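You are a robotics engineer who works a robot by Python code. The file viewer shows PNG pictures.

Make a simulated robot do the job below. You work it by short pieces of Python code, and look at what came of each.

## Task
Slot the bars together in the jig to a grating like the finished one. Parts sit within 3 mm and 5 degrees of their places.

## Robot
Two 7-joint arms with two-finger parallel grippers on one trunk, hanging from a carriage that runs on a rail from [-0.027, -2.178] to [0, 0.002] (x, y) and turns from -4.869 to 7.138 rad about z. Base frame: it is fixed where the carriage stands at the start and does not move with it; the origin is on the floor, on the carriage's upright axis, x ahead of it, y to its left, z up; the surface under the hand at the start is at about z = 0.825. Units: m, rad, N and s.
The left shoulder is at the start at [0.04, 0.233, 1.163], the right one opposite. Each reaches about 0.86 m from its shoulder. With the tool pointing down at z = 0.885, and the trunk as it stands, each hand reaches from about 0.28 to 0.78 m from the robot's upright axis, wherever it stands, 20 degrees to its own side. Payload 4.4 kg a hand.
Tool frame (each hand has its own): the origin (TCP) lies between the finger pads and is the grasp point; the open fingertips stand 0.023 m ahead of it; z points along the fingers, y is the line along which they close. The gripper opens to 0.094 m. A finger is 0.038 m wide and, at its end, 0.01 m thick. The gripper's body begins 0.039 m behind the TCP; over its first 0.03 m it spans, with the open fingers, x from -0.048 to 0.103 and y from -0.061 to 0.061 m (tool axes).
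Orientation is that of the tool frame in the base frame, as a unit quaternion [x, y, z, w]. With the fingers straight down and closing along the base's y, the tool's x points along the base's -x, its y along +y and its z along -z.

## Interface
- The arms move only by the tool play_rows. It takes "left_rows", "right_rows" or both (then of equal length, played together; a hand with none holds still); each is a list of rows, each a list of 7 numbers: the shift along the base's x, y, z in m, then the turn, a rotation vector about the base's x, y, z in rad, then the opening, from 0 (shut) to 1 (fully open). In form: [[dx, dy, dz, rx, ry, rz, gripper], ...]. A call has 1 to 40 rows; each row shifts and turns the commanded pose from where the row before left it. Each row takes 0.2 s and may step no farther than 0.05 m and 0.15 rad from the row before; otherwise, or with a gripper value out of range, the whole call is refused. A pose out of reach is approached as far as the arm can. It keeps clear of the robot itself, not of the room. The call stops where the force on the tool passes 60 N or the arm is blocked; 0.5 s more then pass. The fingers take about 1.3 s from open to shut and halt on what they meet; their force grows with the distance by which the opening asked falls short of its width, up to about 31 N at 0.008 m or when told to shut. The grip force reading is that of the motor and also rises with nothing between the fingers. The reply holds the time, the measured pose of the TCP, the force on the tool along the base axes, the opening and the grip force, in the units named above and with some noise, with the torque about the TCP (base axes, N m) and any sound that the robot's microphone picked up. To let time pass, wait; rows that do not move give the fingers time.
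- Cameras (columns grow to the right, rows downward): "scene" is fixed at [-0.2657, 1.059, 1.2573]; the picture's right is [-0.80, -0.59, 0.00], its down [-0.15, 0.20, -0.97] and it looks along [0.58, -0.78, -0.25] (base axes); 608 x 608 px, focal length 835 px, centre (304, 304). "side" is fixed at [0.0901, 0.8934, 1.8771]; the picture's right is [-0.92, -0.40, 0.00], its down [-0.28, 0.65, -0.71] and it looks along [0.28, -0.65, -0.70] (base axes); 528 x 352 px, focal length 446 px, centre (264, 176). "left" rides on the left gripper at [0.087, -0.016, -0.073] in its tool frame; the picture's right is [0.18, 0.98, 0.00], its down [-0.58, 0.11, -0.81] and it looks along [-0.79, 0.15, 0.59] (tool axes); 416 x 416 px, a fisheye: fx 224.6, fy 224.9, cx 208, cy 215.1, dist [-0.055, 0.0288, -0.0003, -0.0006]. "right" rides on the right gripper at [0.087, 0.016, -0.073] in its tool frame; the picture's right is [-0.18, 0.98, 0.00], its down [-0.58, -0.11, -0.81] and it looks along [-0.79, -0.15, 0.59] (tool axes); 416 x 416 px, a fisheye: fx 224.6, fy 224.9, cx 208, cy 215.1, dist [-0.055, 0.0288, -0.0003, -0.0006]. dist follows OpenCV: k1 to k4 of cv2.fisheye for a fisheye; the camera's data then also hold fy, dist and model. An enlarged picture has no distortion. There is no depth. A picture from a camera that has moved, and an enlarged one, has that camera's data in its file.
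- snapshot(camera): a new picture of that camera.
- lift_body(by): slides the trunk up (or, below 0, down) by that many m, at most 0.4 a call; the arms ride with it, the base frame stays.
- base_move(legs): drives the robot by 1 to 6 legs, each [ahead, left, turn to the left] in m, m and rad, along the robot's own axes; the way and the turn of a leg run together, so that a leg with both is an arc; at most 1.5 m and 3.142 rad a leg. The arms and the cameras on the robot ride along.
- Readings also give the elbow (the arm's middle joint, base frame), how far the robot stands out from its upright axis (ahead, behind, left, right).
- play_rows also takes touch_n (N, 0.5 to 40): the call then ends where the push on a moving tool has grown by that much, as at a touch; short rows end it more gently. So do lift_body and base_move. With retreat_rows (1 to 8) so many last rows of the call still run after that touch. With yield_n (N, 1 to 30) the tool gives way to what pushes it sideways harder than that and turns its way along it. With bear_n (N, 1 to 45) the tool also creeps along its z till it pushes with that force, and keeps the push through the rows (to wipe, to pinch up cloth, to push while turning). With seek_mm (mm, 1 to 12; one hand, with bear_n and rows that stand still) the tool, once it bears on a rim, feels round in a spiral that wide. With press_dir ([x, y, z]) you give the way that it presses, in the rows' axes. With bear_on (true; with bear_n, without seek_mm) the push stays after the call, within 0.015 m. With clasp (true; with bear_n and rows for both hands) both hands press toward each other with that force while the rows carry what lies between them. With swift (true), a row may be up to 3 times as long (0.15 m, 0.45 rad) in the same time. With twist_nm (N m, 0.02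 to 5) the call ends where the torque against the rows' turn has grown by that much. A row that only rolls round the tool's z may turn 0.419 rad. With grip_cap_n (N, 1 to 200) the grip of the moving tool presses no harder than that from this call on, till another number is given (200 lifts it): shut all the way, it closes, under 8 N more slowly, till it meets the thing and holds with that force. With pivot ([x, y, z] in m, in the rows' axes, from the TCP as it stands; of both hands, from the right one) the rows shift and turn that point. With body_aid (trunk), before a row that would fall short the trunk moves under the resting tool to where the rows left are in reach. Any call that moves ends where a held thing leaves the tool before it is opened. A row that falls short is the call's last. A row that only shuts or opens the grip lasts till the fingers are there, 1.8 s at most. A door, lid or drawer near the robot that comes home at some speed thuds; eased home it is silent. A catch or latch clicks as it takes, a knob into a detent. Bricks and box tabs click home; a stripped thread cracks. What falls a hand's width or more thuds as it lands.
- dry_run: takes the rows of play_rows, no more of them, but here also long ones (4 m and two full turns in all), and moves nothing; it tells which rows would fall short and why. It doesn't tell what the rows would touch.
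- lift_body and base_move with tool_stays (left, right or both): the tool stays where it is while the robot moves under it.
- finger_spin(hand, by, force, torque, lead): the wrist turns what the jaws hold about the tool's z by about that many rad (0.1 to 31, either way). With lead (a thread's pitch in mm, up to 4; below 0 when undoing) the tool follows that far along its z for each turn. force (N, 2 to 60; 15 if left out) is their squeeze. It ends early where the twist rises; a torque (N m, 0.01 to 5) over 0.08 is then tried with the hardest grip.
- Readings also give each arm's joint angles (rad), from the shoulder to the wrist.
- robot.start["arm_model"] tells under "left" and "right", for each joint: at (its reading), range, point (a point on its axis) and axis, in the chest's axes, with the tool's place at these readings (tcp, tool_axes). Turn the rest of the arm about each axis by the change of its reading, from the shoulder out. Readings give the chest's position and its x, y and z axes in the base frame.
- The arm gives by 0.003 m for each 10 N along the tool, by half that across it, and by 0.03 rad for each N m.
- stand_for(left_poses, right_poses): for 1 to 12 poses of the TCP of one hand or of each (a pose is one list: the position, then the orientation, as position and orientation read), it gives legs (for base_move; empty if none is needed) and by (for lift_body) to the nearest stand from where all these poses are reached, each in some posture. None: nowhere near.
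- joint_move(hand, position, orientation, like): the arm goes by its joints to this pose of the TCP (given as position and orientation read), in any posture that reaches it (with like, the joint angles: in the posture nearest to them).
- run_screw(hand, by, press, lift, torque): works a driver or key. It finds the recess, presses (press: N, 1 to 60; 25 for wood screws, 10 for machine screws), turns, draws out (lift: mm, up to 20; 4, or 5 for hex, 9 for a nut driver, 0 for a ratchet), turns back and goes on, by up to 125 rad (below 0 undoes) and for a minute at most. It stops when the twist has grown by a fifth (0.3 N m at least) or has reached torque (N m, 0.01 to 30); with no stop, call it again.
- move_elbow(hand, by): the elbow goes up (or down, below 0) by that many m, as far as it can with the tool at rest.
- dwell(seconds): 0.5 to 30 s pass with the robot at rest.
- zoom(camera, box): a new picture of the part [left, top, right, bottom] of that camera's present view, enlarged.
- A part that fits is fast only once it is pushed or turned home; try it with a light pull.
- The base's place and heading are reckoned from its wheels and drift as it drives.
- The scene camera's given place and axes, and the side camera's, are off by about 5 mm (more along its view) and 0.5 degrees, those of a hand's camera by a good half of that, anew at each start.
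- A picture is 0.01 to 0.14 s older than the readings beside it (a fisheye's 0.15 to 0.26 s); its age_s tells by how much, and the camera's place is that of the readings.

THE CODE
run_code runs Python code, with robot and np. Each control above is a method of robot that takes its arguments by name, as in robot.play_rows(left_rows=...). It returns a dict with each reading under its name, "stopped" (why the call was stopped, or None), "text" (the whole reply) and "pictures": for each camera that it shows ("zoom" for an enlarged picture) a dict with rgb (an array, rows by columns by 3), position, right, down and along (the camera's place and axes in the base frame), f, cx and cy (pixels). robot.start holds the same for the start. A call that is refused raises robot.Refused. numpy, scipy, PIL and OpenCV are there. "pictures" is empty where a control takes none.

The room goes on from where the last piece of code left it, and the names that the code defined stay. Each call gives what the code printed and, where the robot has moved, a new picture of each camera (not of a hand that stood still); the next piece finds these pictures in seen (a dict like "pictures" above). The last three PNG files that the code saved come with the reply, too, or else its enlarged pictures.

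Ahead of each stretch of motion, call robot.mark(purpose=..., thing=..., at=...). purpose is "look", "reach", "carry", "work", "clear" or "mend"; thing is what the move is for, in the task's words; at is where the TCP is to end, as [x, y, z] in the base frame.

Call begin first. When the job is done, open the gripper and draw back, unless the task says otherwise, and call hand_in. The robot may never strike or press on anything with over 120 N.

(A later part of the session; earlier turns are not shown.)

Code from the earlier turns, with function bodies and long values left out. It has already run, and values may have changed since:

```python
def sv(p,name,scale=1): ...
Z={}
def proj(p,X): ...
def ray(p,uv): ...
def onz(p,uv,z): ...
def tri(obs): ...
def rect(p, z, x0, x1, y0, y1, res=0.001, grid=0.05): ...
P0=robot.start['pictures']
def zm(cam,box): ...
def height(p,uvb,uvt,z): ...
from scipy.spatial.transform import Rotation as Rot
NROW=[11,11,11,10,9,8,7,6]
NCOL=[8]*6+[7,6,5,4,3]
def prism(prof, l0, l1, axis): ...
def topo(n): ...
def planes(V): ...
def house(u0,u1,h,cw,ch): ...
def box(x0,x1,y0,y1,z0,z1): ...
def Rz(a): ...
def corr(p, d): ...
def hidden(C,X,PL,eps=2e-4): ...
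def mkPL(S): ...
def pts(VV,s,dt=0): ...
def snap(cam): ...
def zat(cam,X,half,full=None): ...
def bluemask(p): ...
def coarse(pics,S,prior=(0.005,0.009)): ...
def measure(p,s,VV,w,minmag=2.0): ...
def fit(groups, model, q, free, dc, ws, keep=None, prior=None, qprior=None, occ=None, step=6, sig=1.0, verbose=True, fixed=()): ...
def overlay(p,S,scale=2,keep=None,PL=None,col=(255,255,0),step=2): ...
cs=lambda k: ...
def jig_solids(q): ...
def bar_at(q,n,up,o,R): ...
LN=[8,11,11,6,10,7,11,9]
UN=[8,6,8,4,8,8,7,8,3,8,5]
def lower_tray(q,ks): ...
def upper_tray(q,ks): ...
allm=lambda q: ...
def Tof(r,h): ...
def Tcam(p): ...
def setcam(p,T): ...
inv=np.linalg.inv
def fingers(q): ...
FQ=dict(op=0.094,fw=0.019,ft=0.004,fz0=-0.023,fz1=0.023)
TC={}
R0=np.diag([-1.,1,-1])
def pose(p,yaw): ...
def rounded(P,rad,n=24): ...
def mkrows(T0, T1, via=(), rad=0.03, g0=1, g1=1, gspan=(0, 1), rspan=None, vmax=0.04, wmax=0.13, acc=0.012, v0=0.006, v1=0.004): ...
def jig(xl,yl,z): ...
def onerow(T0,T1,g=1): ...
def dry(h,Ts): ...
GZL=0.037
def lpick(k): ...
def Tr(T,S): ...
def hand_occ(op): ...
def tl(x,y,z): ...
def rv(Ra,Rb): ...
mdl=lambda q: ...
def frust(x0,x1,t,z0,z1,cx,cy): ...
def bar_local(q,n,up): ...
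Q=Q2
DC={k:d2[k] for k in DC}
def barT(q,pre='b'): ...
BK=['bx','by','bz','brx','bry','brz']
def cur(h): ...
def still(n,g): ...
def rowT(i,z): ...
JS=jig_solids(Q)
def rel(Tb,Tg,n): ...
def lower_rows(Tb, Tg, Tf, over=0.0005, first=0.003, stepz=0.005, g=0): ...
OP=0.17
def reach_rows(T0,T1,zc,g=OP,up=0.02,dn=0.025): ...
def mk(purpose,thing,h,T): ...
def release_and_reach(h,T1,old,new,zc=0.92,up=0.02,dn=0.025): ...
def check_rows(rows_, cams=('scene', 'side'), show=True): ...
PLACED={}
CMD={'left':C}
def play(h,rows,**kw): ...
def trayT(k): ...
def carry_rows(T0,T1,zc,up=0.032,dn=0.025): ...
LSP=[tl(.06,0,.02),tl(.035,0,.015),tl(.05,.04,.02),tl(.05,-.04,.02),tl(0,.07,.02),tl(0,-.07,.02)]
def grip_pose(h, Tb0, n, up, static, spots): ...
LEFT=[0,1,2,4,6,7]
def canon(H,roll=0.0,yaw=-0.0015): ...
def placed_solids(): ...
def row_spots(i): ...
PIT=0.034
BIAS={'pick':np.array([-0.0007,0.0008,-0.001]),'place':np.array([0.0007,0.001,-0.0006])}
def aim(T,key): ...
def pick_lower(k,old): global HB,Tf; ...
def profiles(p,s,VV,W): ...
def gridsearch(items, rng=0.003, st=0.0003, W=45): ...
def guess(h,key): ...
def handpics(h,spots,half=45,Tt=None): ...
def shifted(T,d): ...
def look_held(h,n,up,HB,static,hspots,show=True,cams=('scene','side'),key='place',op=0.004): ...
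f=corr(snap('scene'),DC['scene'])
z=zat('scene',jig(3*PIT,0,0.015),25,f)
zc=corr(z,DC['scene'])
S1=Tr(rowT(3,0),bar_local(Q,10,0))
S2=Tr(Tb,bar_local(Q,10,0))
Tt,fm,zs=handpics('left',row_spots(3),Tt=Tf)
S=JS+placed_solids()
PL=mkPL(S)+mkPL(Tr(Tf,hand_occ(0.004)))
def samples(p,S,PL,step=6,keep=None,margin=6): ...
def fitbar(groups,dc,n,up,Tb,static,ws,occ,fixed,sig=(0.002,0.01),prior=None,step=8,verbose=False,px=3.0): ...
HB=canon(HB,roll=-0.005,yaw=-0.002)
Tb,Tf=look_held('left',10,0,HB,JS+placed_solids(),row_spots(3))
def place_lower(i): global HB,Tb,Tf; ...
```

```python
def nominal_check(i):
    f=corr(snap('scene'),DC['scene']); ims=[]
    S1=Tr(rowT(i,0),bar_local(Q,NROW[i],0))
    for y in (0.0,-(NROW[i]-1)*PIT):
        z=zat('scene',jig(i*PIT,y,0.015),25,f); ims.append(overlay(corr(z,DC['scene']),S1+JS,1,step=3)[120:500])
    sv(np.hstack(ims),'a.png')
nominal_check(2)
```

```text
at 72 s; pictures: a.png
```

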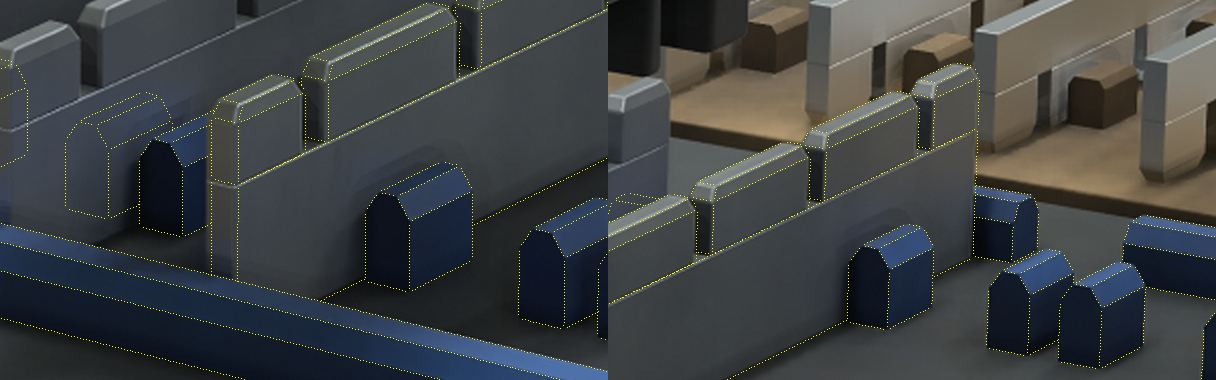

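```python
def pick_lower(k,old):
    global HB,Tf
    name='lower bar with %d slots'%LN[k]; h='left'
    mk('clear',old,h,CMD[h]); play(h,still(1,OP))
    T1=pose(lpick(k),Q[f'la{k}']+0.003); mk('reach',name,h,T1)
    r=play(h,reach_rows(CMD[h],aim(T1,'pick'),0.92)); assert not r['stopped'] and np.linalg.norm(r['left_force'])<4
    r=play(h,still(1,0)); assert 0.002<r['left_opening']<0.006
    LEFT.remove(k)
    Tf,H=grip_pose(h,trayT(k),LN[k],0,lower_tray(Q,LEFT)+JS,LSP)
    H2=inv(cur(h))@trayT(k); HB=canon(H2,roll=-0.003,yaw=-0.002); HB[:3,3]=[np.clip(H[0,3],-0.002,0.002),0,np.clip(H[2,3],0.036,0.0385)]
    assert abs(H2[0,3])<0.004 and abs(H2[2,3]-GZL)<0.003
def place_lower(i):
    global HB,Tf,Tb
    h='left'; n=NROW[i]; name='lower bar with %d slots'%n
    mk('carry',name,h,rowT(i,0)@inv(HB))
    r=play(h,np.vstack([carry_rows(CMD[h],aim(rowT(i,0.017)@inv(HB),'place'),0.925),still(2,0)])); assert not r['stopped']
    Tb,Tf=look_held(h,n,0,HB,JS+placed_solids(),row_spots(i),show=False); rel(Tb,rowT(i,0),n)
    E=inv(rowT(i,0))@Tb; assert np.abs(E[:2,3]).max()<0.0025 and abs(E[2,3]-0.017)<0.003
    rows=lower_rows(Tb,rowT(i,0),Tf,over=0.0004); rows[0,:2]*=0.6; rows[0,3:6]*=0.6
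    r=play(h,np.vstack([rows,still(2,0)]),touch_n=10)
    nominal_check(i); PLACED[('r',i)]=rowT(i,0)
BIAS['place'][:]=[0.0007,0.0006,-0.0005]
pick_lower(2,'lower bar with 11 slots'); place_lower(1)
```

```text
t 72.3 n1 stop: None pos [ 0.3872 -0.0965  0.8663] err cam [ 1.6  0.5 -0.9] tcp [ 0.   0.1 -0.5] mrad [-2.8 -2.7 -1.3] F [-0.39, -0.06, -0.78] M [-0.03, -0.01, 0.01] op 0.0161 gf 0.0 []
t 76.8 n20 stop: None pos [0.4831 0.3231 0.8609] err cam [-0.3  1.2 -0.3] tcp [ 0.8  0.  -0.1] mrad [-2.1  4.3 -5.7] F [-0.4, -0.3, 0.5] M [-0.01, -0.01, 0.0] op 0.0161 gf 0.0 []
t 77.5 n1 stop: None pos [0.4835 0.3229 0.8613] err cam [0. 1. 0.] tcp [ 0.6  0.4 -0.1] mrad [-3.2  2.6 -1.1] F [0.04, 0.28, 0.14] M [0.05, -0.02, -0.16] op 0.004 gf 31.0 []
hand meas-pred [-1.3 -0.5 -0.2] [-0.4 -1.3  2.9] meas-cmd [-1.2  0.4 -0.2] [-3.6  1.3  1.8] bar in tool [-0.62  0.19 37.8 ] [-16.9  -1.3   3.8]
t 82.3 n22 stop: None pos [ 0.3523 -0.0944  0.8837] err cam [0.9 1.4 0.1] tcp [ 0.4  0.4 -0.6] mrad [ 2.   1.1 -2.4] F [0.5, 0.23, -3.28] M [-0.02, 0.02, -0.03] op 0.004 gf 30.9 []
grid [-0.9  0.9  0.6] 1.59 refine [ 0.2 -0.1  0.2] [-3.2 -1.   3.6] meas-cmd [0.  1.7 0.5] [-1.7 -0.2  1.8] bar in tool [-0.55 -0.34 38.22] [-2.7  2.1  2.2]
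bar vs place (along, across, up) mm: mid [-1.13 -1.02 17.62] ends [-1.13 -0.57 18.18] [-1.13 -1.47 17.07] mrad [-0.1  2.9 -2.4]
t 83.8 n7 stop: None pos [ 0.3531 -0.0952  0.8656] err cam [ 1.   1.2 -0. ] tcp [ 0.5 -0.1  0.4] mrad [ 3.6  3.  -2.7] F [-0.97, 1.99, 0.41] M [-0.06, 0.01, 0.13] op 0.004 gf 30.9 []
at 84 s; pictures: scene, left, side, a.png
```

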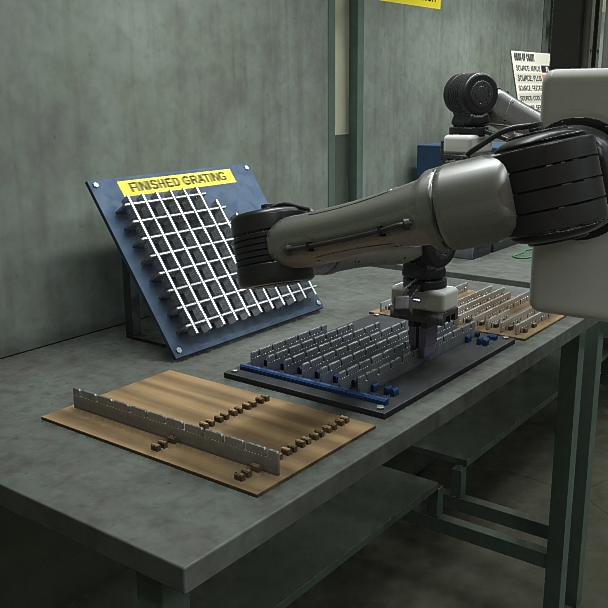

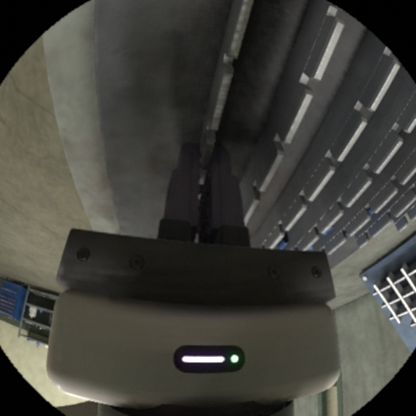

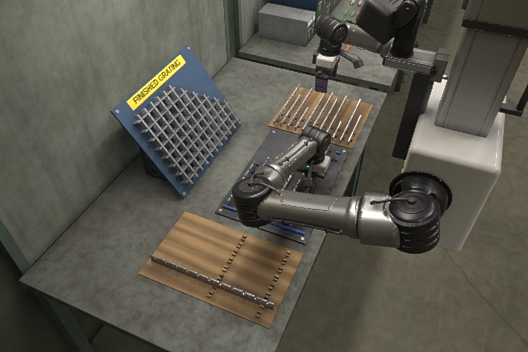

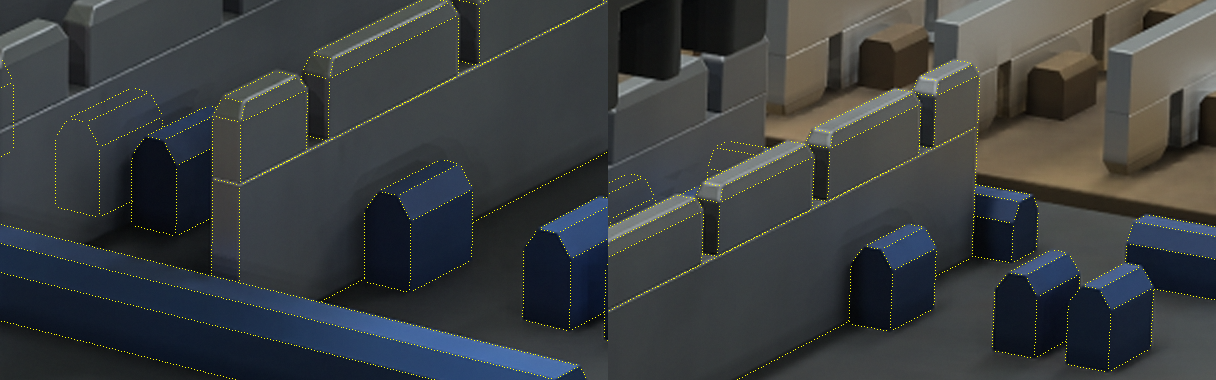

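```python
Q['la1']-=0.003
_trayT=trayT
def trayT(k):
    T=np.eye(4); T[:3,:3]=Rz(Q['jyaw']); T[:3,3]=lpick(k)-[0,0,GZL]; return T
pick_lower(1,'lower bar with 11 slots'); place_lower(0)
```

```text
t 85.5 n1 stop: None pos [ 0.3534 -0.0957  0.8657] err cam [1.4 0.7 0.1] tcp [ 0.5 -0.5  0.4] mrad [ 3.5  3.1 -2.7] F [-0.58, 0.9, -0.45] M [-0.02, 0.01, 0.01] op 0.0162 gf 0.0 []
t 89.9 n20 stop: None pos [0.4835 0.3513 0.8612] err cam [-0.2  0.3 -0.1] tcp [ 0.7 -0.5  0.5] mrad [-3.8  2.6 -3.3] F [0.0, 0.3, 0.1] M [-0.02, 0.01, -0.03] op 0.0162 gf 0.1 []
t 90.8 n1 stop: None pos [0.4837 0.3519 0.8612] err cam [-0.1  0.9 -0. ] tcp [ 2.   0.4 -0.5] mrad [-2.6  2.2 -3.2] F [0.14, 0.73, 0.0] M [-0.01, 0.0, 0.06] op 0.0039 gf 30.7 []
hand meas-pred [-0.6  0.  -0.3] [-0.4 -0.4  0.6] meas-cmd [-0.7  0.9 -0.3] [-3.   1.8 -2.6] bar in tool [-0.04 -0.01 37.67] [-7.3 -1.8 -1.2]
t 95.5 n23 stop: None pos [ 0.319  -0.095   0.8827] err cam [ 1.6  1.  -0.7] tcp [ 0.5 -0.5 -0.7] mrad [ 2.9  0.6 -1.1] F [-0.03, -0.03, -3.98] M [0.01, 0.01, -0.02] op 0.0039 gf 30.7 []
grid [-1.5  0.3  0.3] 1.76 refine [ 0. -0. -0.] [-2.4 -0.1  1. ] meas-cmd [-0.4  1.  -0.3] [-0.2  0.4  0.1] bar in tool [ 0.13 -0.1  37.61] [-1.9  0.1 -3. ]
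bar vs place (along, across, up) mm: mid [-0.59 -1.22 17.25] ends [-0.59 -1.42 17.63] [-0.59 -1.02 16.88] mrad [-1.5  2.   1.1]
t 96.9 n6 stop: None pos [ 0.3208 -0.0952  0.8664] err cam [2.7 1.1 0.6] tcp [ 1.5  0.6 -0. ] mrad [ 3.1 -0.  -0.1] F [-0.39, 0.5, 0.23] M [0.03, -0.03, 0.05] op 0.0039 gf 31.2 []
at 97 s; pictures: scene, left, side, a.png
```

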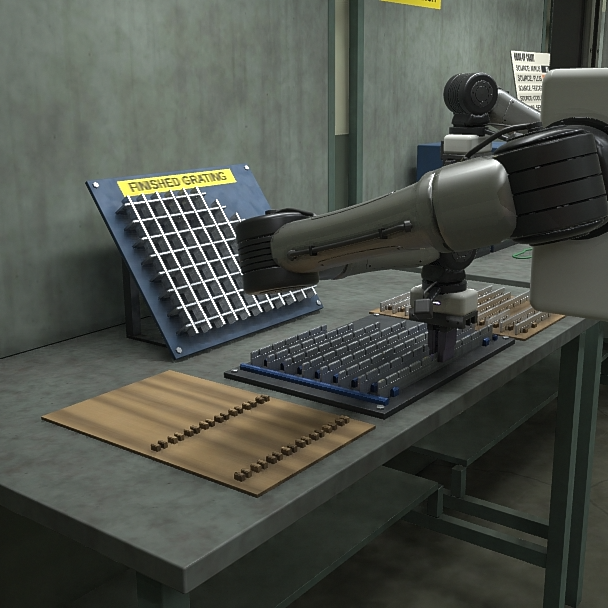

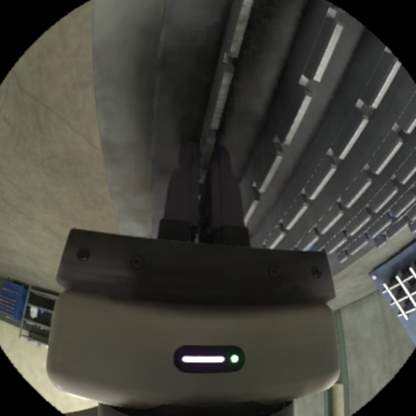

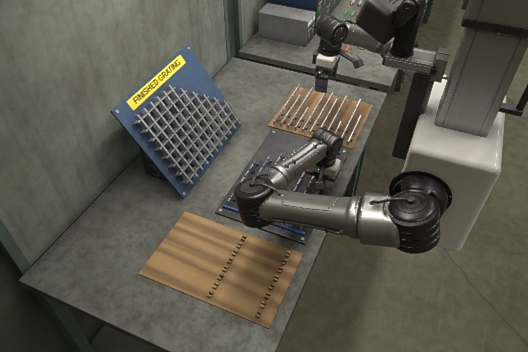

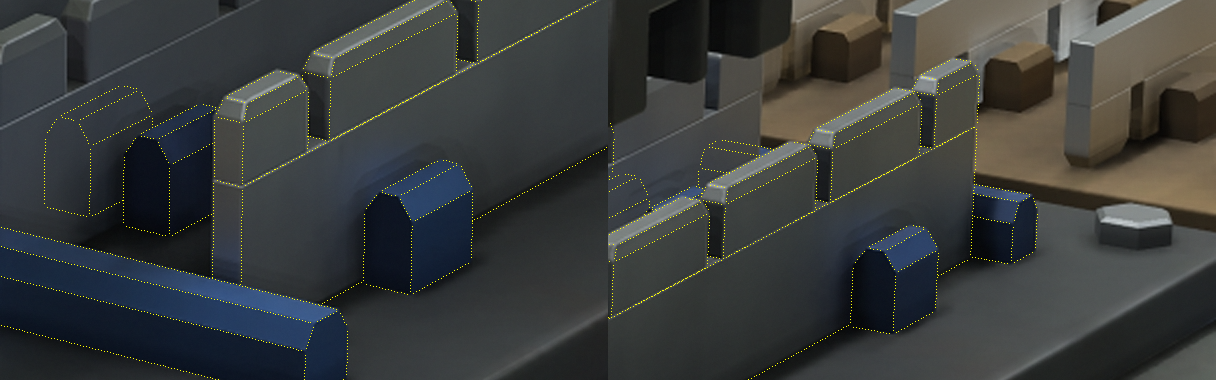

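```python
h='left'; T0=CMD[h]; T1=T0.copy(); T1[:3,3]=[0.45,0.42,0.96]
mk('clear','lower bar with 11 slots',h,T1)
play(h,still(1,OP))
rows=mkrows(T0,T1,via=[np.r_[T0[:2,3],0.94]],rad=[(0.05,0.08)],g0=OP,g1=1,gspan=(0.3,1))
print(robot.dry_run(left_rows=rows.tolist())['text'])
r=play(h,rows); print(r['left_elbow'])
```

```text
t 97.7 n1 stop: None pos [ 0.3185 -0.0951  0.8639] err cam [ 0.4  1.2 -1.9] tcp [ 1.5 -0.2  0.7] mrad [4.2 1.4 1.4] F [-0.18, -0.08, 0.18] M [0.01, 0.0, 0.01] op 0.0159 gf 0.1 []
every row is in reach
t 101.8 n18 stop: None pos [0.4533 0.4206 0.9603] err cam [3.3 0.6 0.3] tcp [1.9 0.7 1.2] mrad [-1.4  2.1  0.4] F [-0.5, 0.1, -0.2] M [0.02, 0.02, -0.03] op 0.0936 gf 0.0 []
[0.1685, 0.5844, 1.1519]
at 102 s; pictures: scene, left, side
```

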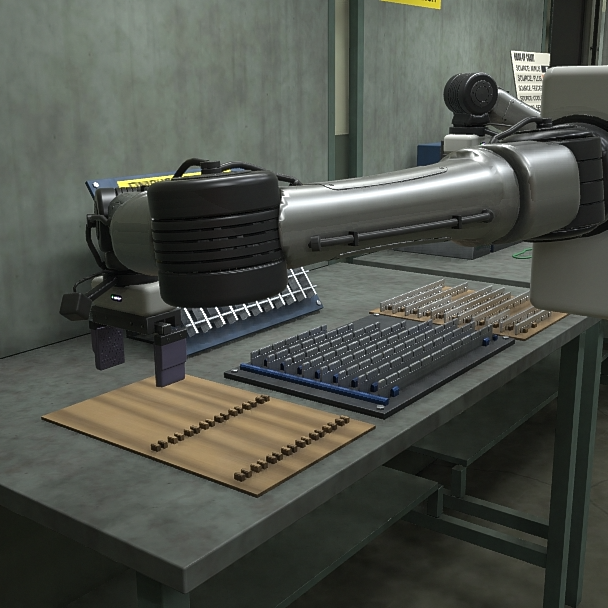

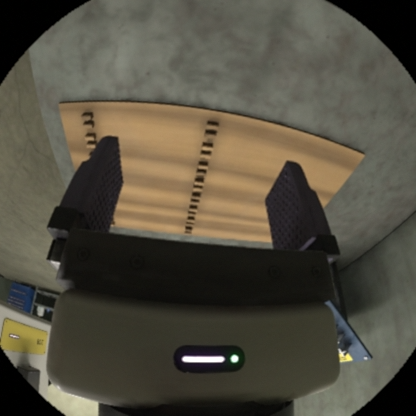

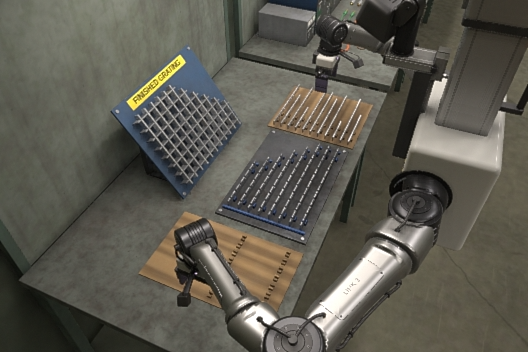

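```python
def jig_views(cams=('scene','side','right')):
    G={}
    spots=[jig(x,y,0.02) for x,y in [(0.04,-0.02),(0.19,-0.02),(0.04,-0.17),(0.19,-0.15),(0.04,-0.31),(0.13,-0.26)]]
    for c in cams:
        f=snap(c); G[c]=[zat(c,X,{'scene':51,'side':30,'right':35}[c],f) for X in spots]
    return G
G2=jig_views()
def rowpose(q,i): return rowT(i,0)@barT(dict(bx=q[f'a{i}'],by=q[f'c{i}'],bz=0,brx=q[f'r{i}'],bry=0,brz=q[f'w{i}']))
mdl=lambda q: JS+sum([Tr(rowpose(q,i),bar_local(Q,NROW[i],0)) for i in range(8)],[])
qr={f'{a}{i}':0. for i in range(8) for a in 'acrw'}
occR=mkPL(Tr(cur('right'),hand_occ(0.094)))
qr,d=fit(G2,mdl,qr,list(qr),{c:DC[c] for c in G2},[5,3,2,2],prior={c:(DC[c],np.array([.0003]*6 if c!='right' else [.002]*6)) for c in G2},qprior={k_:(0,{'a':.0005,'c':.0005,'r':.02,'w':.003}[k_[0]]) for k_ in qr},occ=lambda k:occR if k=='right' else [],step=8,sig=2,verbose=False)
print(d)
for i in range(8): PLACED[('r',i)]=rowpose(qr,i); print(i,[round(qr[f'{a}{i}']*1e3,2) for a in 'acrw'])
S=mdl(qr); sv(np.hstack([overlay(corr(G2['side'][0],d['side']),S,1.4,step=4),overlay(corr(G2['side'][5],d['side']),S,1.4,step=4)]),'a.png')
# sample: corners of two cross bars and a lower bar, from both fixed cameras
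Z['df2']=zm('side',[150,140,238,199]); sv(Z['df2'],'b.png',1.5)
```

```text
{'scene': array([ 0.0002, -0.0024,  0.0019,  0.0025, -0.0024,  0.0079]), 'side': array([ 0.0001, -0.0038,  0.001 , -0.0011,  0.0007,  0.0009]), 'right': array([-0.0006, -0.0019, -0.0015,  0.0003,  0.0044, -0.001 ])}
0 [np.float64(0.29), np.float64(0.39), np.float64(9.51), np.float64(-0.48)]
1 [np.float64(0.54), np.float64(0.36), np.float64(6.7), np.float64(-0.36)]
2 [np.float64(-0.61), np.float64(0.25), np.float64(5.9), np.float64(-0.81)]
3 [np.float64(0.55), np.float64(0.17), np.float64(9.35), np.float64(-2.03)]
4 [np.float64(-0.23), np.float64(-0.45), np.float64(3.34), np.float64(-0.3)]
5 [np.float64(0.1), np.float64(-0.16), np.float64(2.64), np.float64(-2.5)]
6 [np.float64(-0.65), np.float64(-0.39), np.float64(3.76), np.float64(0.2)]
7 [np.float64(-0.65), np.float64(0.2), np.float64(1.35), np.float64(0.17)]
at 102 s; pictures: a.png, b.png
```

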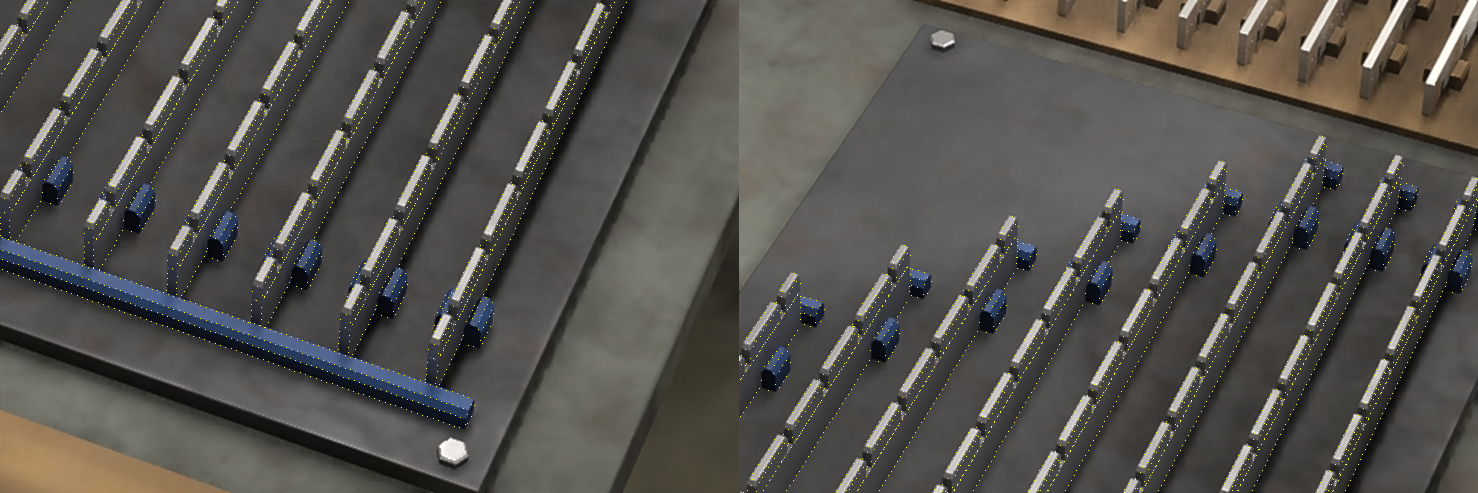

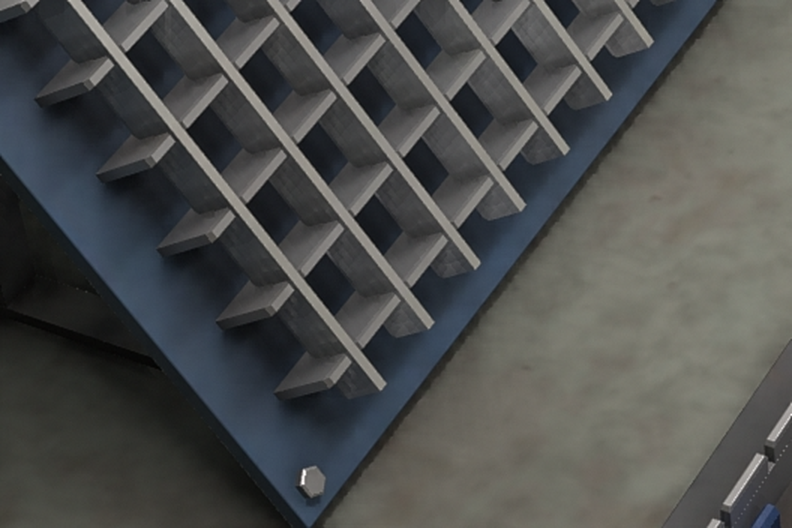

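```python
GZU=0.0365  # TCP above a cross bar's bottom: the pads take its top 6.5 mm
def utrayT(k):
    T=np.eye(4); T[:3,:3]=Rz(Q[f'ua{k}']+np.pi/2); T[:3,3]=[Q[f'ux{k}']+Q['udx'],Q[f'uy{k}']+Q['udy'],Q['uz']]; return T
def upick(k): return pose(utrayT(k)[:3,3]+[0,0,GZU],Q['jyaw']+np.pi/2)
def colT(j,z):
    T=np.eye(4); T[:3,:3]=Rz(Q['jyaw']); T[:3,3]=jig((NCOL[j]-1)*PIT/2,-j*PIT,0.010+z); return T
h='right'; Tw=Tcam(corr(P0[h],DC[h]))@inv(TC[h]); CMD[h]=pose(Tw[:3,3],0.0); print(Tw[:3,3],cur(h)[:3,3])
k=4; T1=shifted(upick(k),[0,0,0.02])
mk('reach','cross bar with 8 slots',h,upick(k))
rows=mkrows(CMD[h],T1,via=[T1[:3,3]+[0,0,0.07]],rad=[(0.12,0.045)],g0=1,g1=OP,gspan=(0,0.7),rspan=(0.0,0.03))
print(robot.dry_run(right_rows=rows.tolist())['text'])
r=play(h,np.vstack([rows,still(2,OP)])); print(r['right_joint angles'],r['right_elbow'])
```

```text
[ 0.3999 -0.3361  1.0909] [ 0.3997 -0.3362  1.0909]
every row is in reach
t 105.3 n17 stop: None pos [ 0.4713 -0.489   0.8809] err cam [ 0.9 -1.4  1.1] tcp [ 1.  -0.1 -0.7] mrad [-6.4 -0.7 -3.2] F [0.28, -0.43, 0.01] M [-0.01, -0.01, 0.03] op 0.0157 gf 0.1 []
[0.867, 1.248, -1.031, 1.698, 1.344, -1.464, -1.152] [0.1612, -0.5797, 1.0876]
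at 105 s; pictures: scene, right, side
```

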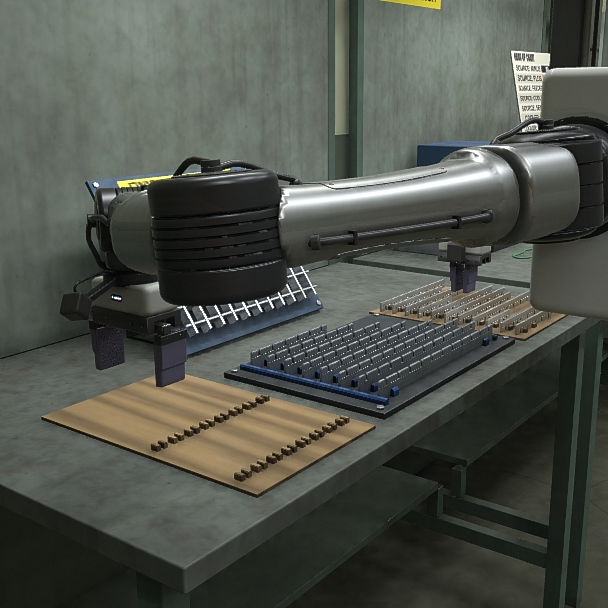

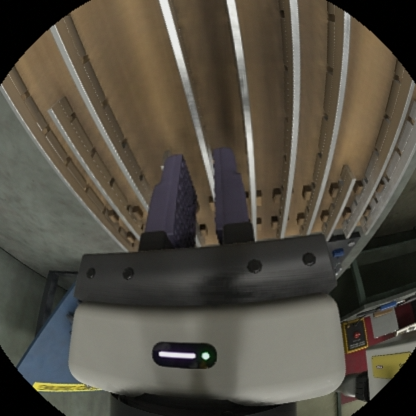

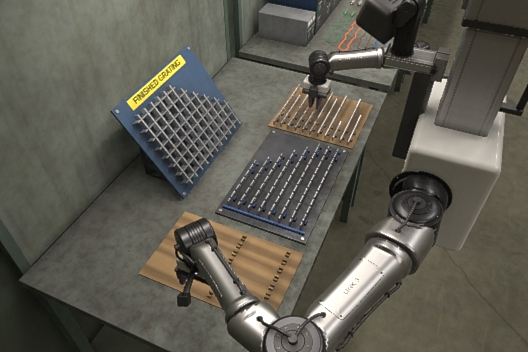

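```python
RIGHT=list(range(11))
USP=[tl(.05,0,.03),tl(.05,.06,.04),tl(.05,-.06,.04),tl(0,.07,.04),tl(0,-.07,.04),tl(-.06,.07,.04),tl(-.06,-.08,.04),tl(.03,.12,.04),tl(.03,-.12,.04)]
def locate(h,static,spots,key,op,extra=[],show=None):
    Tt,fm,zs=handpics(h,spots,Tt=guess(h,key),half=40); occ=mkPL(Tr(Tt,hand_occ(op)))+extra
    d0,sc=gridsearch([(z,static,occ,-1) for z in zs]); T0=shifted(Tt,d0); zs=[setcam(z,T0@TC[h]) for z in zs]
    _,d=fit({'h':zs},lambda q:static,Q,[],{'h':np.zeros(6)},[8,6,4,3,2,2],occ=lambda k:occ,prior={'h':(np.zeros(6),np.array([.001]*3+[.002]*3))},step=6,sig=2,verbose=False)
    Tf=Tcam(corr(zs[0],d['h']))@inv(TC[h])
    print('grid',np.round(d0*1e3,1),'%.2f'%sc,'refine',np.round((Tf-T0)[:3,3]*1e3,1),np.round(rv(Tf,T0)*1e3,1),'meas-cmd',np.round((Tf-CMD[h])[:3,3]*1e3,1),np.round(rv(Tf,CMD[h])*1e3,1),'meas-read',np.round((Tf-cur(h))[:3,3]*1e3,1),np.round(rv(Tf,cur(h))*1e3,1))
    if show: PL=mkPL(static)+occ; sv(np.hstack([overlay(corr(zs[i],d['h']),static,1,PL=PL,step=4) for i in show]),'b.png')
    return Tf
BIAS['upick']=np.zeros(3); BIAS['uplace']=np.zeros(3)
Tf=locate('right',upper_tray(Q,RIGHT),USP,'upick',0.016,show=[0,3,5,6])
f=corr(snap('scene'),DC['scene']); z=zat('scene',Tf[:3,3]-[0,0,0.02],20,f); f=corr(snap('side'),DC['side']); z2=zat('side',Tf[:3,3]-[0,0,0.02],16,f)
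FS=Tr(Tf,fingers(dict(FQ,op=0.016,ft=0.01)))
sv(np.hstack([overlay(corr(z,DC['scene']),FS,1,step=5)[:528],overlay(corr(z2,DC['side']),FS,1.5,step=5)]),'a.png')
```

```text
grid [ 0.3 -0.   0.9] 2.09 refine [ 0.1  0.2 -0.3] [-3.3  0.9  0. ] meas-cmd [ 0.7 -0.4  1.1] [-8.   0.3 -2.4] meas-read [-0.2  1.  -0. ] [-1.7  1.1  0.8]
at 105 s; pictures: b.png, a.png
```

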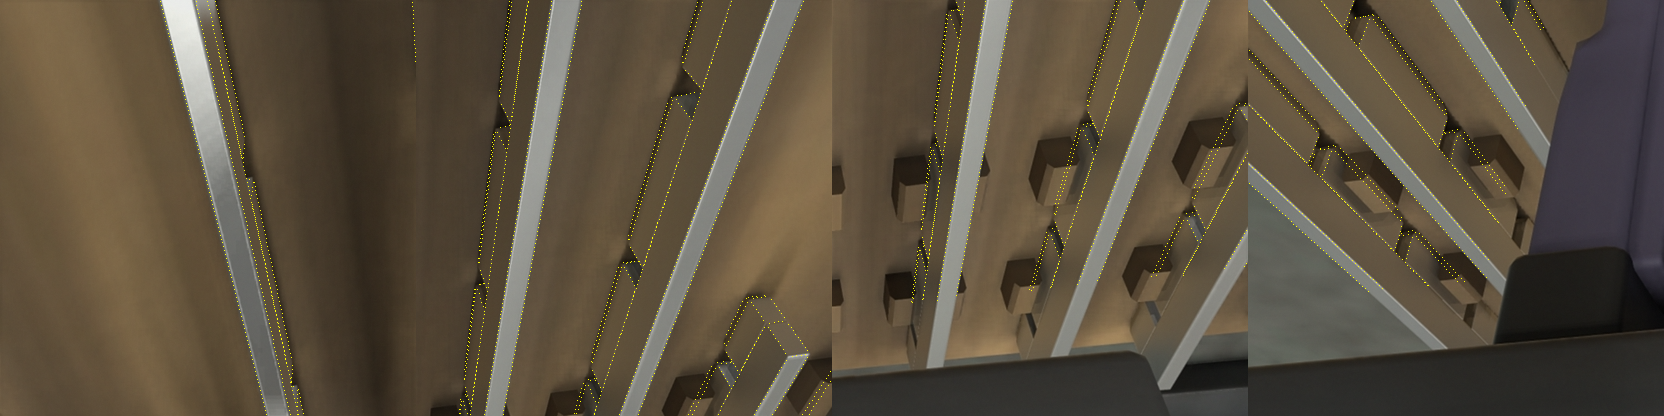

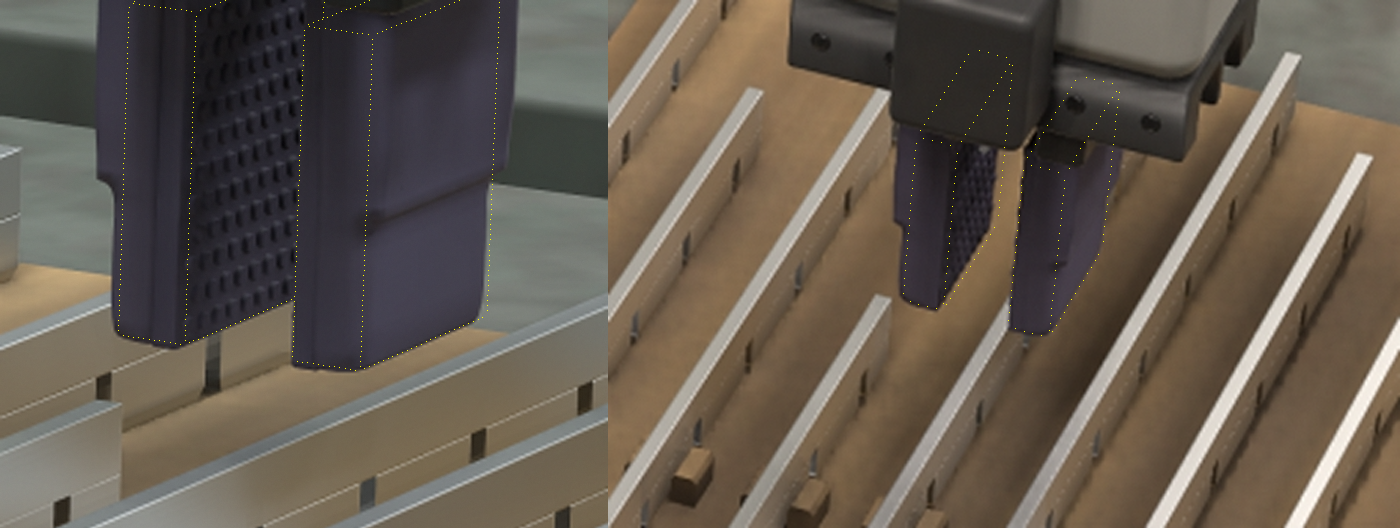

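```python
TIP=0.0236; GZU=0.037
T1=upick(4); Tn=CMD[h].copy(); Tn[:3,3]+=T1[:3,3]-Tf[:3,3]; Tn[:3,:3]=Rot.from_rotvec(0.7*rv(T1,Tf)).as_matrix()@Tn[:3,:3]
r=play(h,np.vstack([mkrows(CMD[h],Tn,g0=OP,g1=OP,rspan=(0,0.008)),still(1,0)]))
RIGHT.remove(4)
def held_box(T,n): return mkPL(Tr(T,[box(-n*.017-.002,n*.017+.002,-.003,.003,-.001,.021)]))
def grip_upper(k):
    Tf=locate('right',upper_tray(Q,RIGHT),USP,'upick',0.004,extra=held_box(utrayT(k),UN[k]))
    H=inv(Tf)@utrayT(k); print('bar in tool if unmoved',np.round(H[:3,3]*1e3,2),np.round(rv(H,R0)*1e3,1))
    _,fm,zs=handpics('right',[tl(.06,0,.02),tl(.035,0,.018)],Tt=Tf,half=40); occ=mkPL(Tr(Tf,hand_occ(0.004)))
    Tb,_=fitbar({'h':zs},{'h':np.zeros(6)},UN[k],1,utrayT(k),[],[24,16,10,6,4,2],lambda k_:occ,('h',),sig=(0.0002,0.002,0.0001,0.005,0.0005,0.005),px=1.5,step=4)
    H=inv(Tf)@Tb; print('bar in tool',np.round(H[:3,3]*1e3,2),np.round(rv(H,R0)*1e3,1))
    S=Tr(Tb,bar_local(Q,UN[k],1)); sv(np.hstack([overlay(z,S,1,PL=mkPL(S)+occ,step=4) for z in zs]),'a.png')
    return Tf,H
Tf,HB=grip_upper(4)
```

```text
t 106.8 n3 stop: None pos [ 0.4705 -0.4892  0.8594] err cam [ 0.8 -2.   0.1] tcp [ 1.5  0.6 -1.4] mrad [ 1.3 -2.7  6.2] F [-0.1, 0.0, -0.8] M [-0.02, 0.03, -0.01] op 0.0035 gf 30.3 []
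grid [ 1.2 -0.3  0.3] 2.24 refine [-0.   0.2 -0.3] [-2.5  0.8 -0.3] meas-cmd [ 1.5 -0.9  0.1] [-1.6 -1.2  4.4] meas-read [ 0.7  1.1 -0. ] [-2.8  1.5 -1.9]
bar in tool if unmoved [-0.35  0.82 36.02] [-1.4  4.1  6.3]
bar in tool [-0.36  2.38 36.02] [-1.   4.1 -1.4]
at 107 s; pictures: scene, right, side, a.png
```

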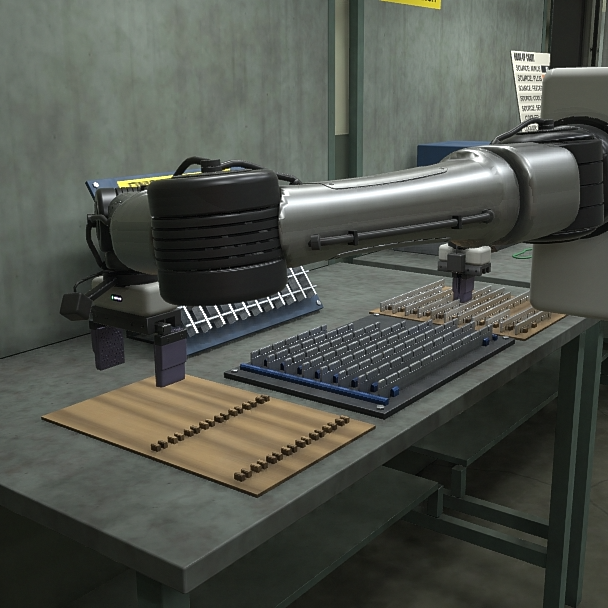

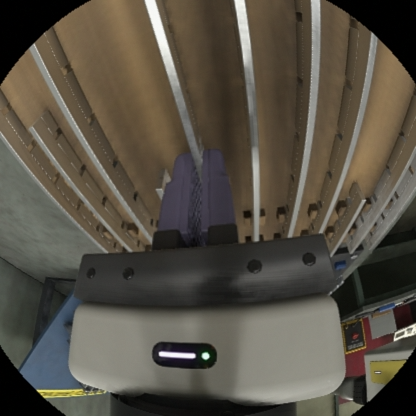

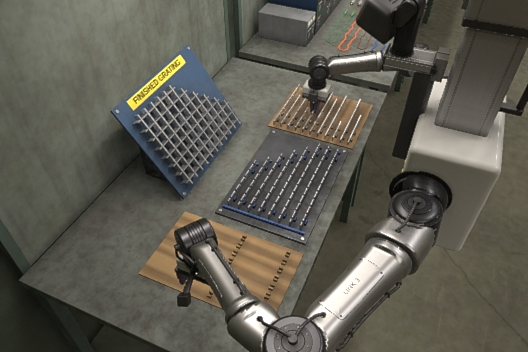

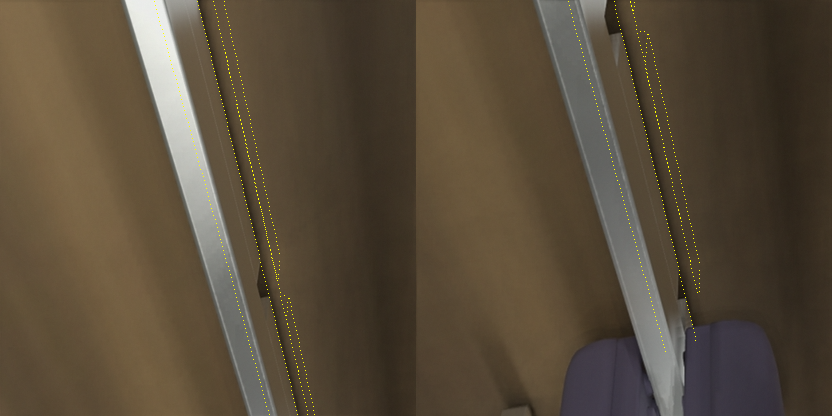

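```python
def inhand(Tf,H0,n,show=True):
    _,fm,zs=handpics('right',[tl(.06,0,.02),tl(.035,0,.018)],Tt=Tf,half=40); occ=mkPL(Tr(Tf,hand_occ(0.004)))
    Tb,_=fitbar({'h':zs},{'h':np.zeros(6)},n,1,Tf@H0,[],[10,8,6,4,2],lambda k_:occ,('h',),sig=(0.0005,0.001,0.0001,0.005,0.0005,0.005),px=1.5,step=4)
    H=inv(Tf)@Tb; print('bar in tool',np.round(H[:3,3]*1e3,2),np.round(rv(H,R0)*1e3,1))
    if show: S=Tr(Tb,bar_local(Q,n,1)); sv(np.hstack([overlay(z,S,1.3,PL=mkPL(S)+occ,step=4) for z in zs]),'a.png')
    return H
HB=inhand(Tf,canon(inv(Tf)@utrayT(4),0,0),8)
```

```text
bar in tool [-0.08 -0.64 36.05] [0.1 4.  2.2]
at 107 s; pictures: a.png
```

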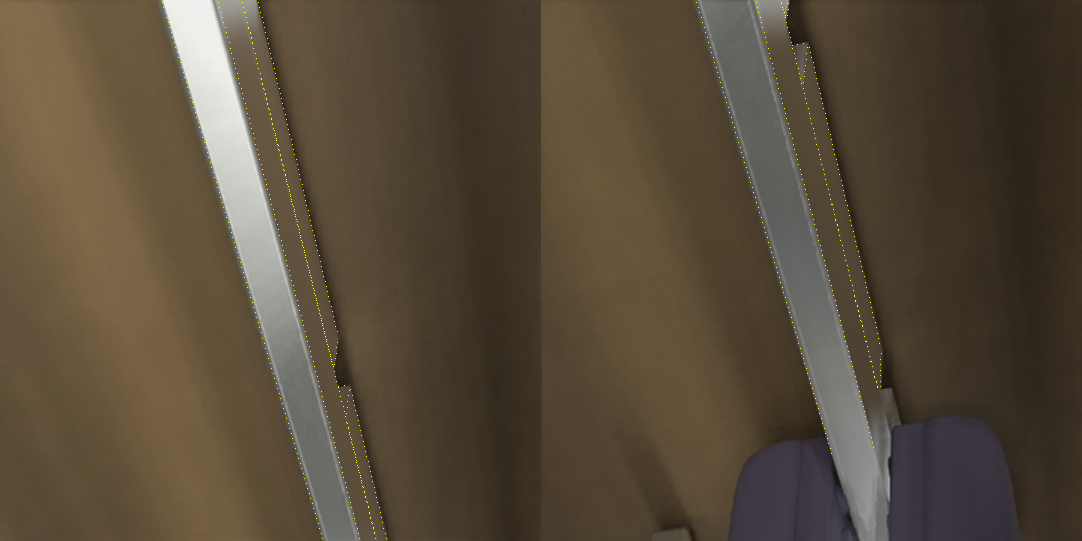

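```python
HB0=HB.copy()
CSP=[tl(.06,0,.025),tl(.035,0,.018),tl(.06,.04,.04),tl(.06,-.035,.04),tl(.0,.055,.04),tl(.0,-.055,.04),tl(.05,.09,.04),tl(.05,-.09,.04),tl(-.06,.07,.04),tl(-.06,-.07,.04)]
HOV=0.024
def carry_upper(j):
    global Tb,Tf,HB
    h='right'; n=NCOL[j]; mk('carry','cross bar with %d slots'%n,h,colT(j,0.008)@inv(HB))
    r=play(h,np.vstack([carry_rows(CMD[h],aim(colT(j,HOV)@inv(HB),'uplace'),0.935,up=0.03,dn=0.018),still(2,0)])); assert not r['stopped']
    Tb,Tf=look_held(h,n,1,HB,JS+placed_solids(),CSP,key='uplace',cams=('side','scene')); rel(Tb,colT(j,0),n)
carry_upper(5)
```

```text
t 111.1 n21 stop: None pos [ 0.4358 -0.0956  0.8992] err cam [-1.   0.4  0.8] tcp [0.4 0.6 0.5] mrad [ 0.6 -0.1  0.7] F [0.39, 0.04, -1.6] M [0.01, -0.02, -0.02] op 0.0032 gf 30.6 []
grid [0.3 0.3 0.3] 1.41 refine [0.1 0.1 0.3] [-0.4  1.5  7.4] meas-cmd [0.  0.6 0.9] [0.  1.4 7.9] bar in tool [-0.11 -0.74 36.08] [-1.9  4.6  3.9]
bar vs place (along, across, up) mm: mid [ 0.    0.5  24.85] ends [ 0.01 -0.34 25.13] [ 0.    1.34 24.57] mrad [2.  2.1 6.2]
at 111 s; pictures: scene, right, side, a.png
```

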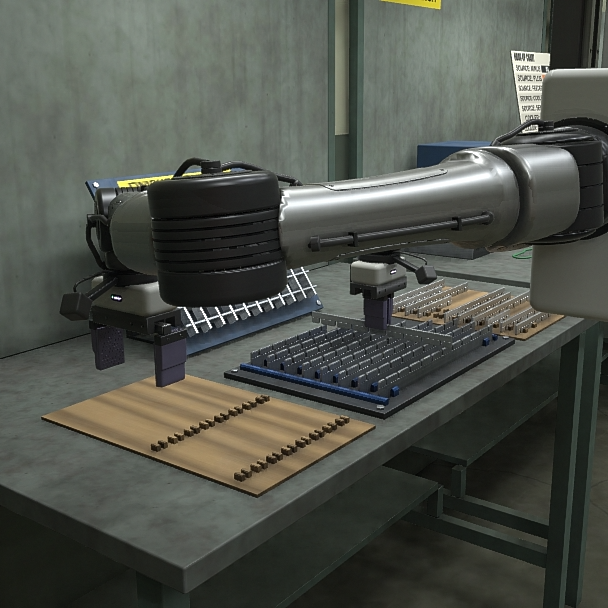

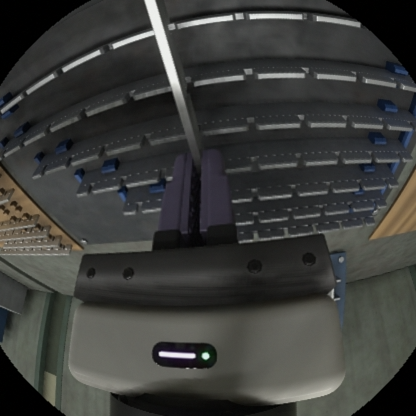

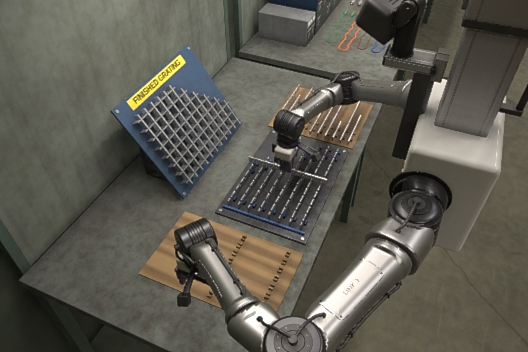

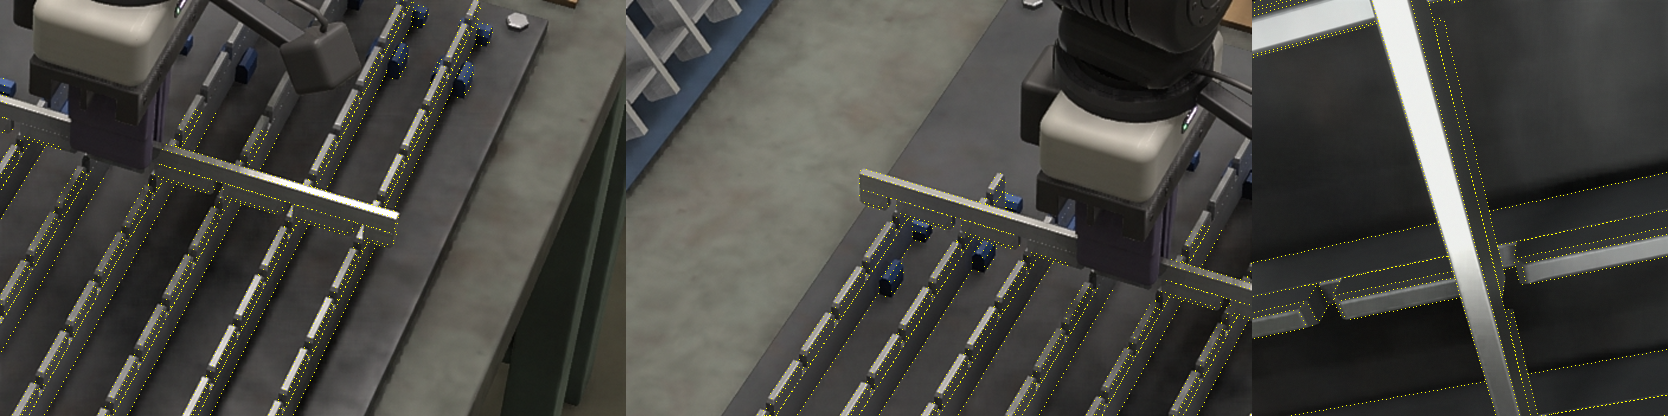

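```python
static=JS+placed_solids()
Tf2=locate('right',static,CSP,'uplace',0.004,extra=held_box(Tf@HB,8),show=[2,3,5,6]); rel(Tf2@HB,colT(5,0),8)
G={}
for c in ('side','scene'):
    f=corr(snap(c),DC[c]); G[c]=[zat(c,(Tb@[s*0.09,0,0.01,1])[:3],51 if c=='scene' else 30,f) for s in (-1,1)]
occ=mkPL(Tr(Tf,hand_occ(0.004)+[box(-.05,.05,-.05,.05,-.25,-.06),box(.04,.11,-.04,.04,-.11,-.055)]))
for T_ in (Tb,guess('right','uplace')@HB):
    Tb2,_=fitbar(G,{c:DC[c] for c in G},8,1,T_,static,[6,4,3,2,2],lambda k:occ,('side','scene'),sig=(0.002,0.01),px=1.5,step=5); rel(Tb2,colT(5,0),8)
S=Tr(Tb2,bar_local(Q,8,1))+static; sv(np.hstack([overlay(corr(z,DC['scene']),S,1.2,PL=mkPL(S)+occ,step=5)[200:560] for z in G['scene']]),'a.png')
```

```text
grid [0.3 0.6 0.3] 1.39 refine [ 0.1 -0.2  0.3] [0.1 2.  7.9] meas-cmd [0.  0.5 0.9] [0.5 1.9 8.5] meas-read [1.  0.1 0.1] [-0.   2.   7.8]
bar vs place (along, across, up) mm: mid [-0.02  0.56 24.9 ] ends [-0.02 -0.59 25.16] [-0.03  1.71 24.64] mrad [0.5 1.9 8.5]
bar vs place (along, across, up) mm: mid [-0.07  0.6  24.94] ends [-0.07  0.08 25.31] [-0.07  1.12 24.58] mrad [-9.6  2.7  3.8]
bar vs place (along, across, up) mm: mid [-0.07  0.59 24.94] ends [-0.07  0.08 25.31] [-0.07  1.11 24.57] mrad [-10.2   2.7   3.8]
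at 111 s; pictures: b.png, a.png
```

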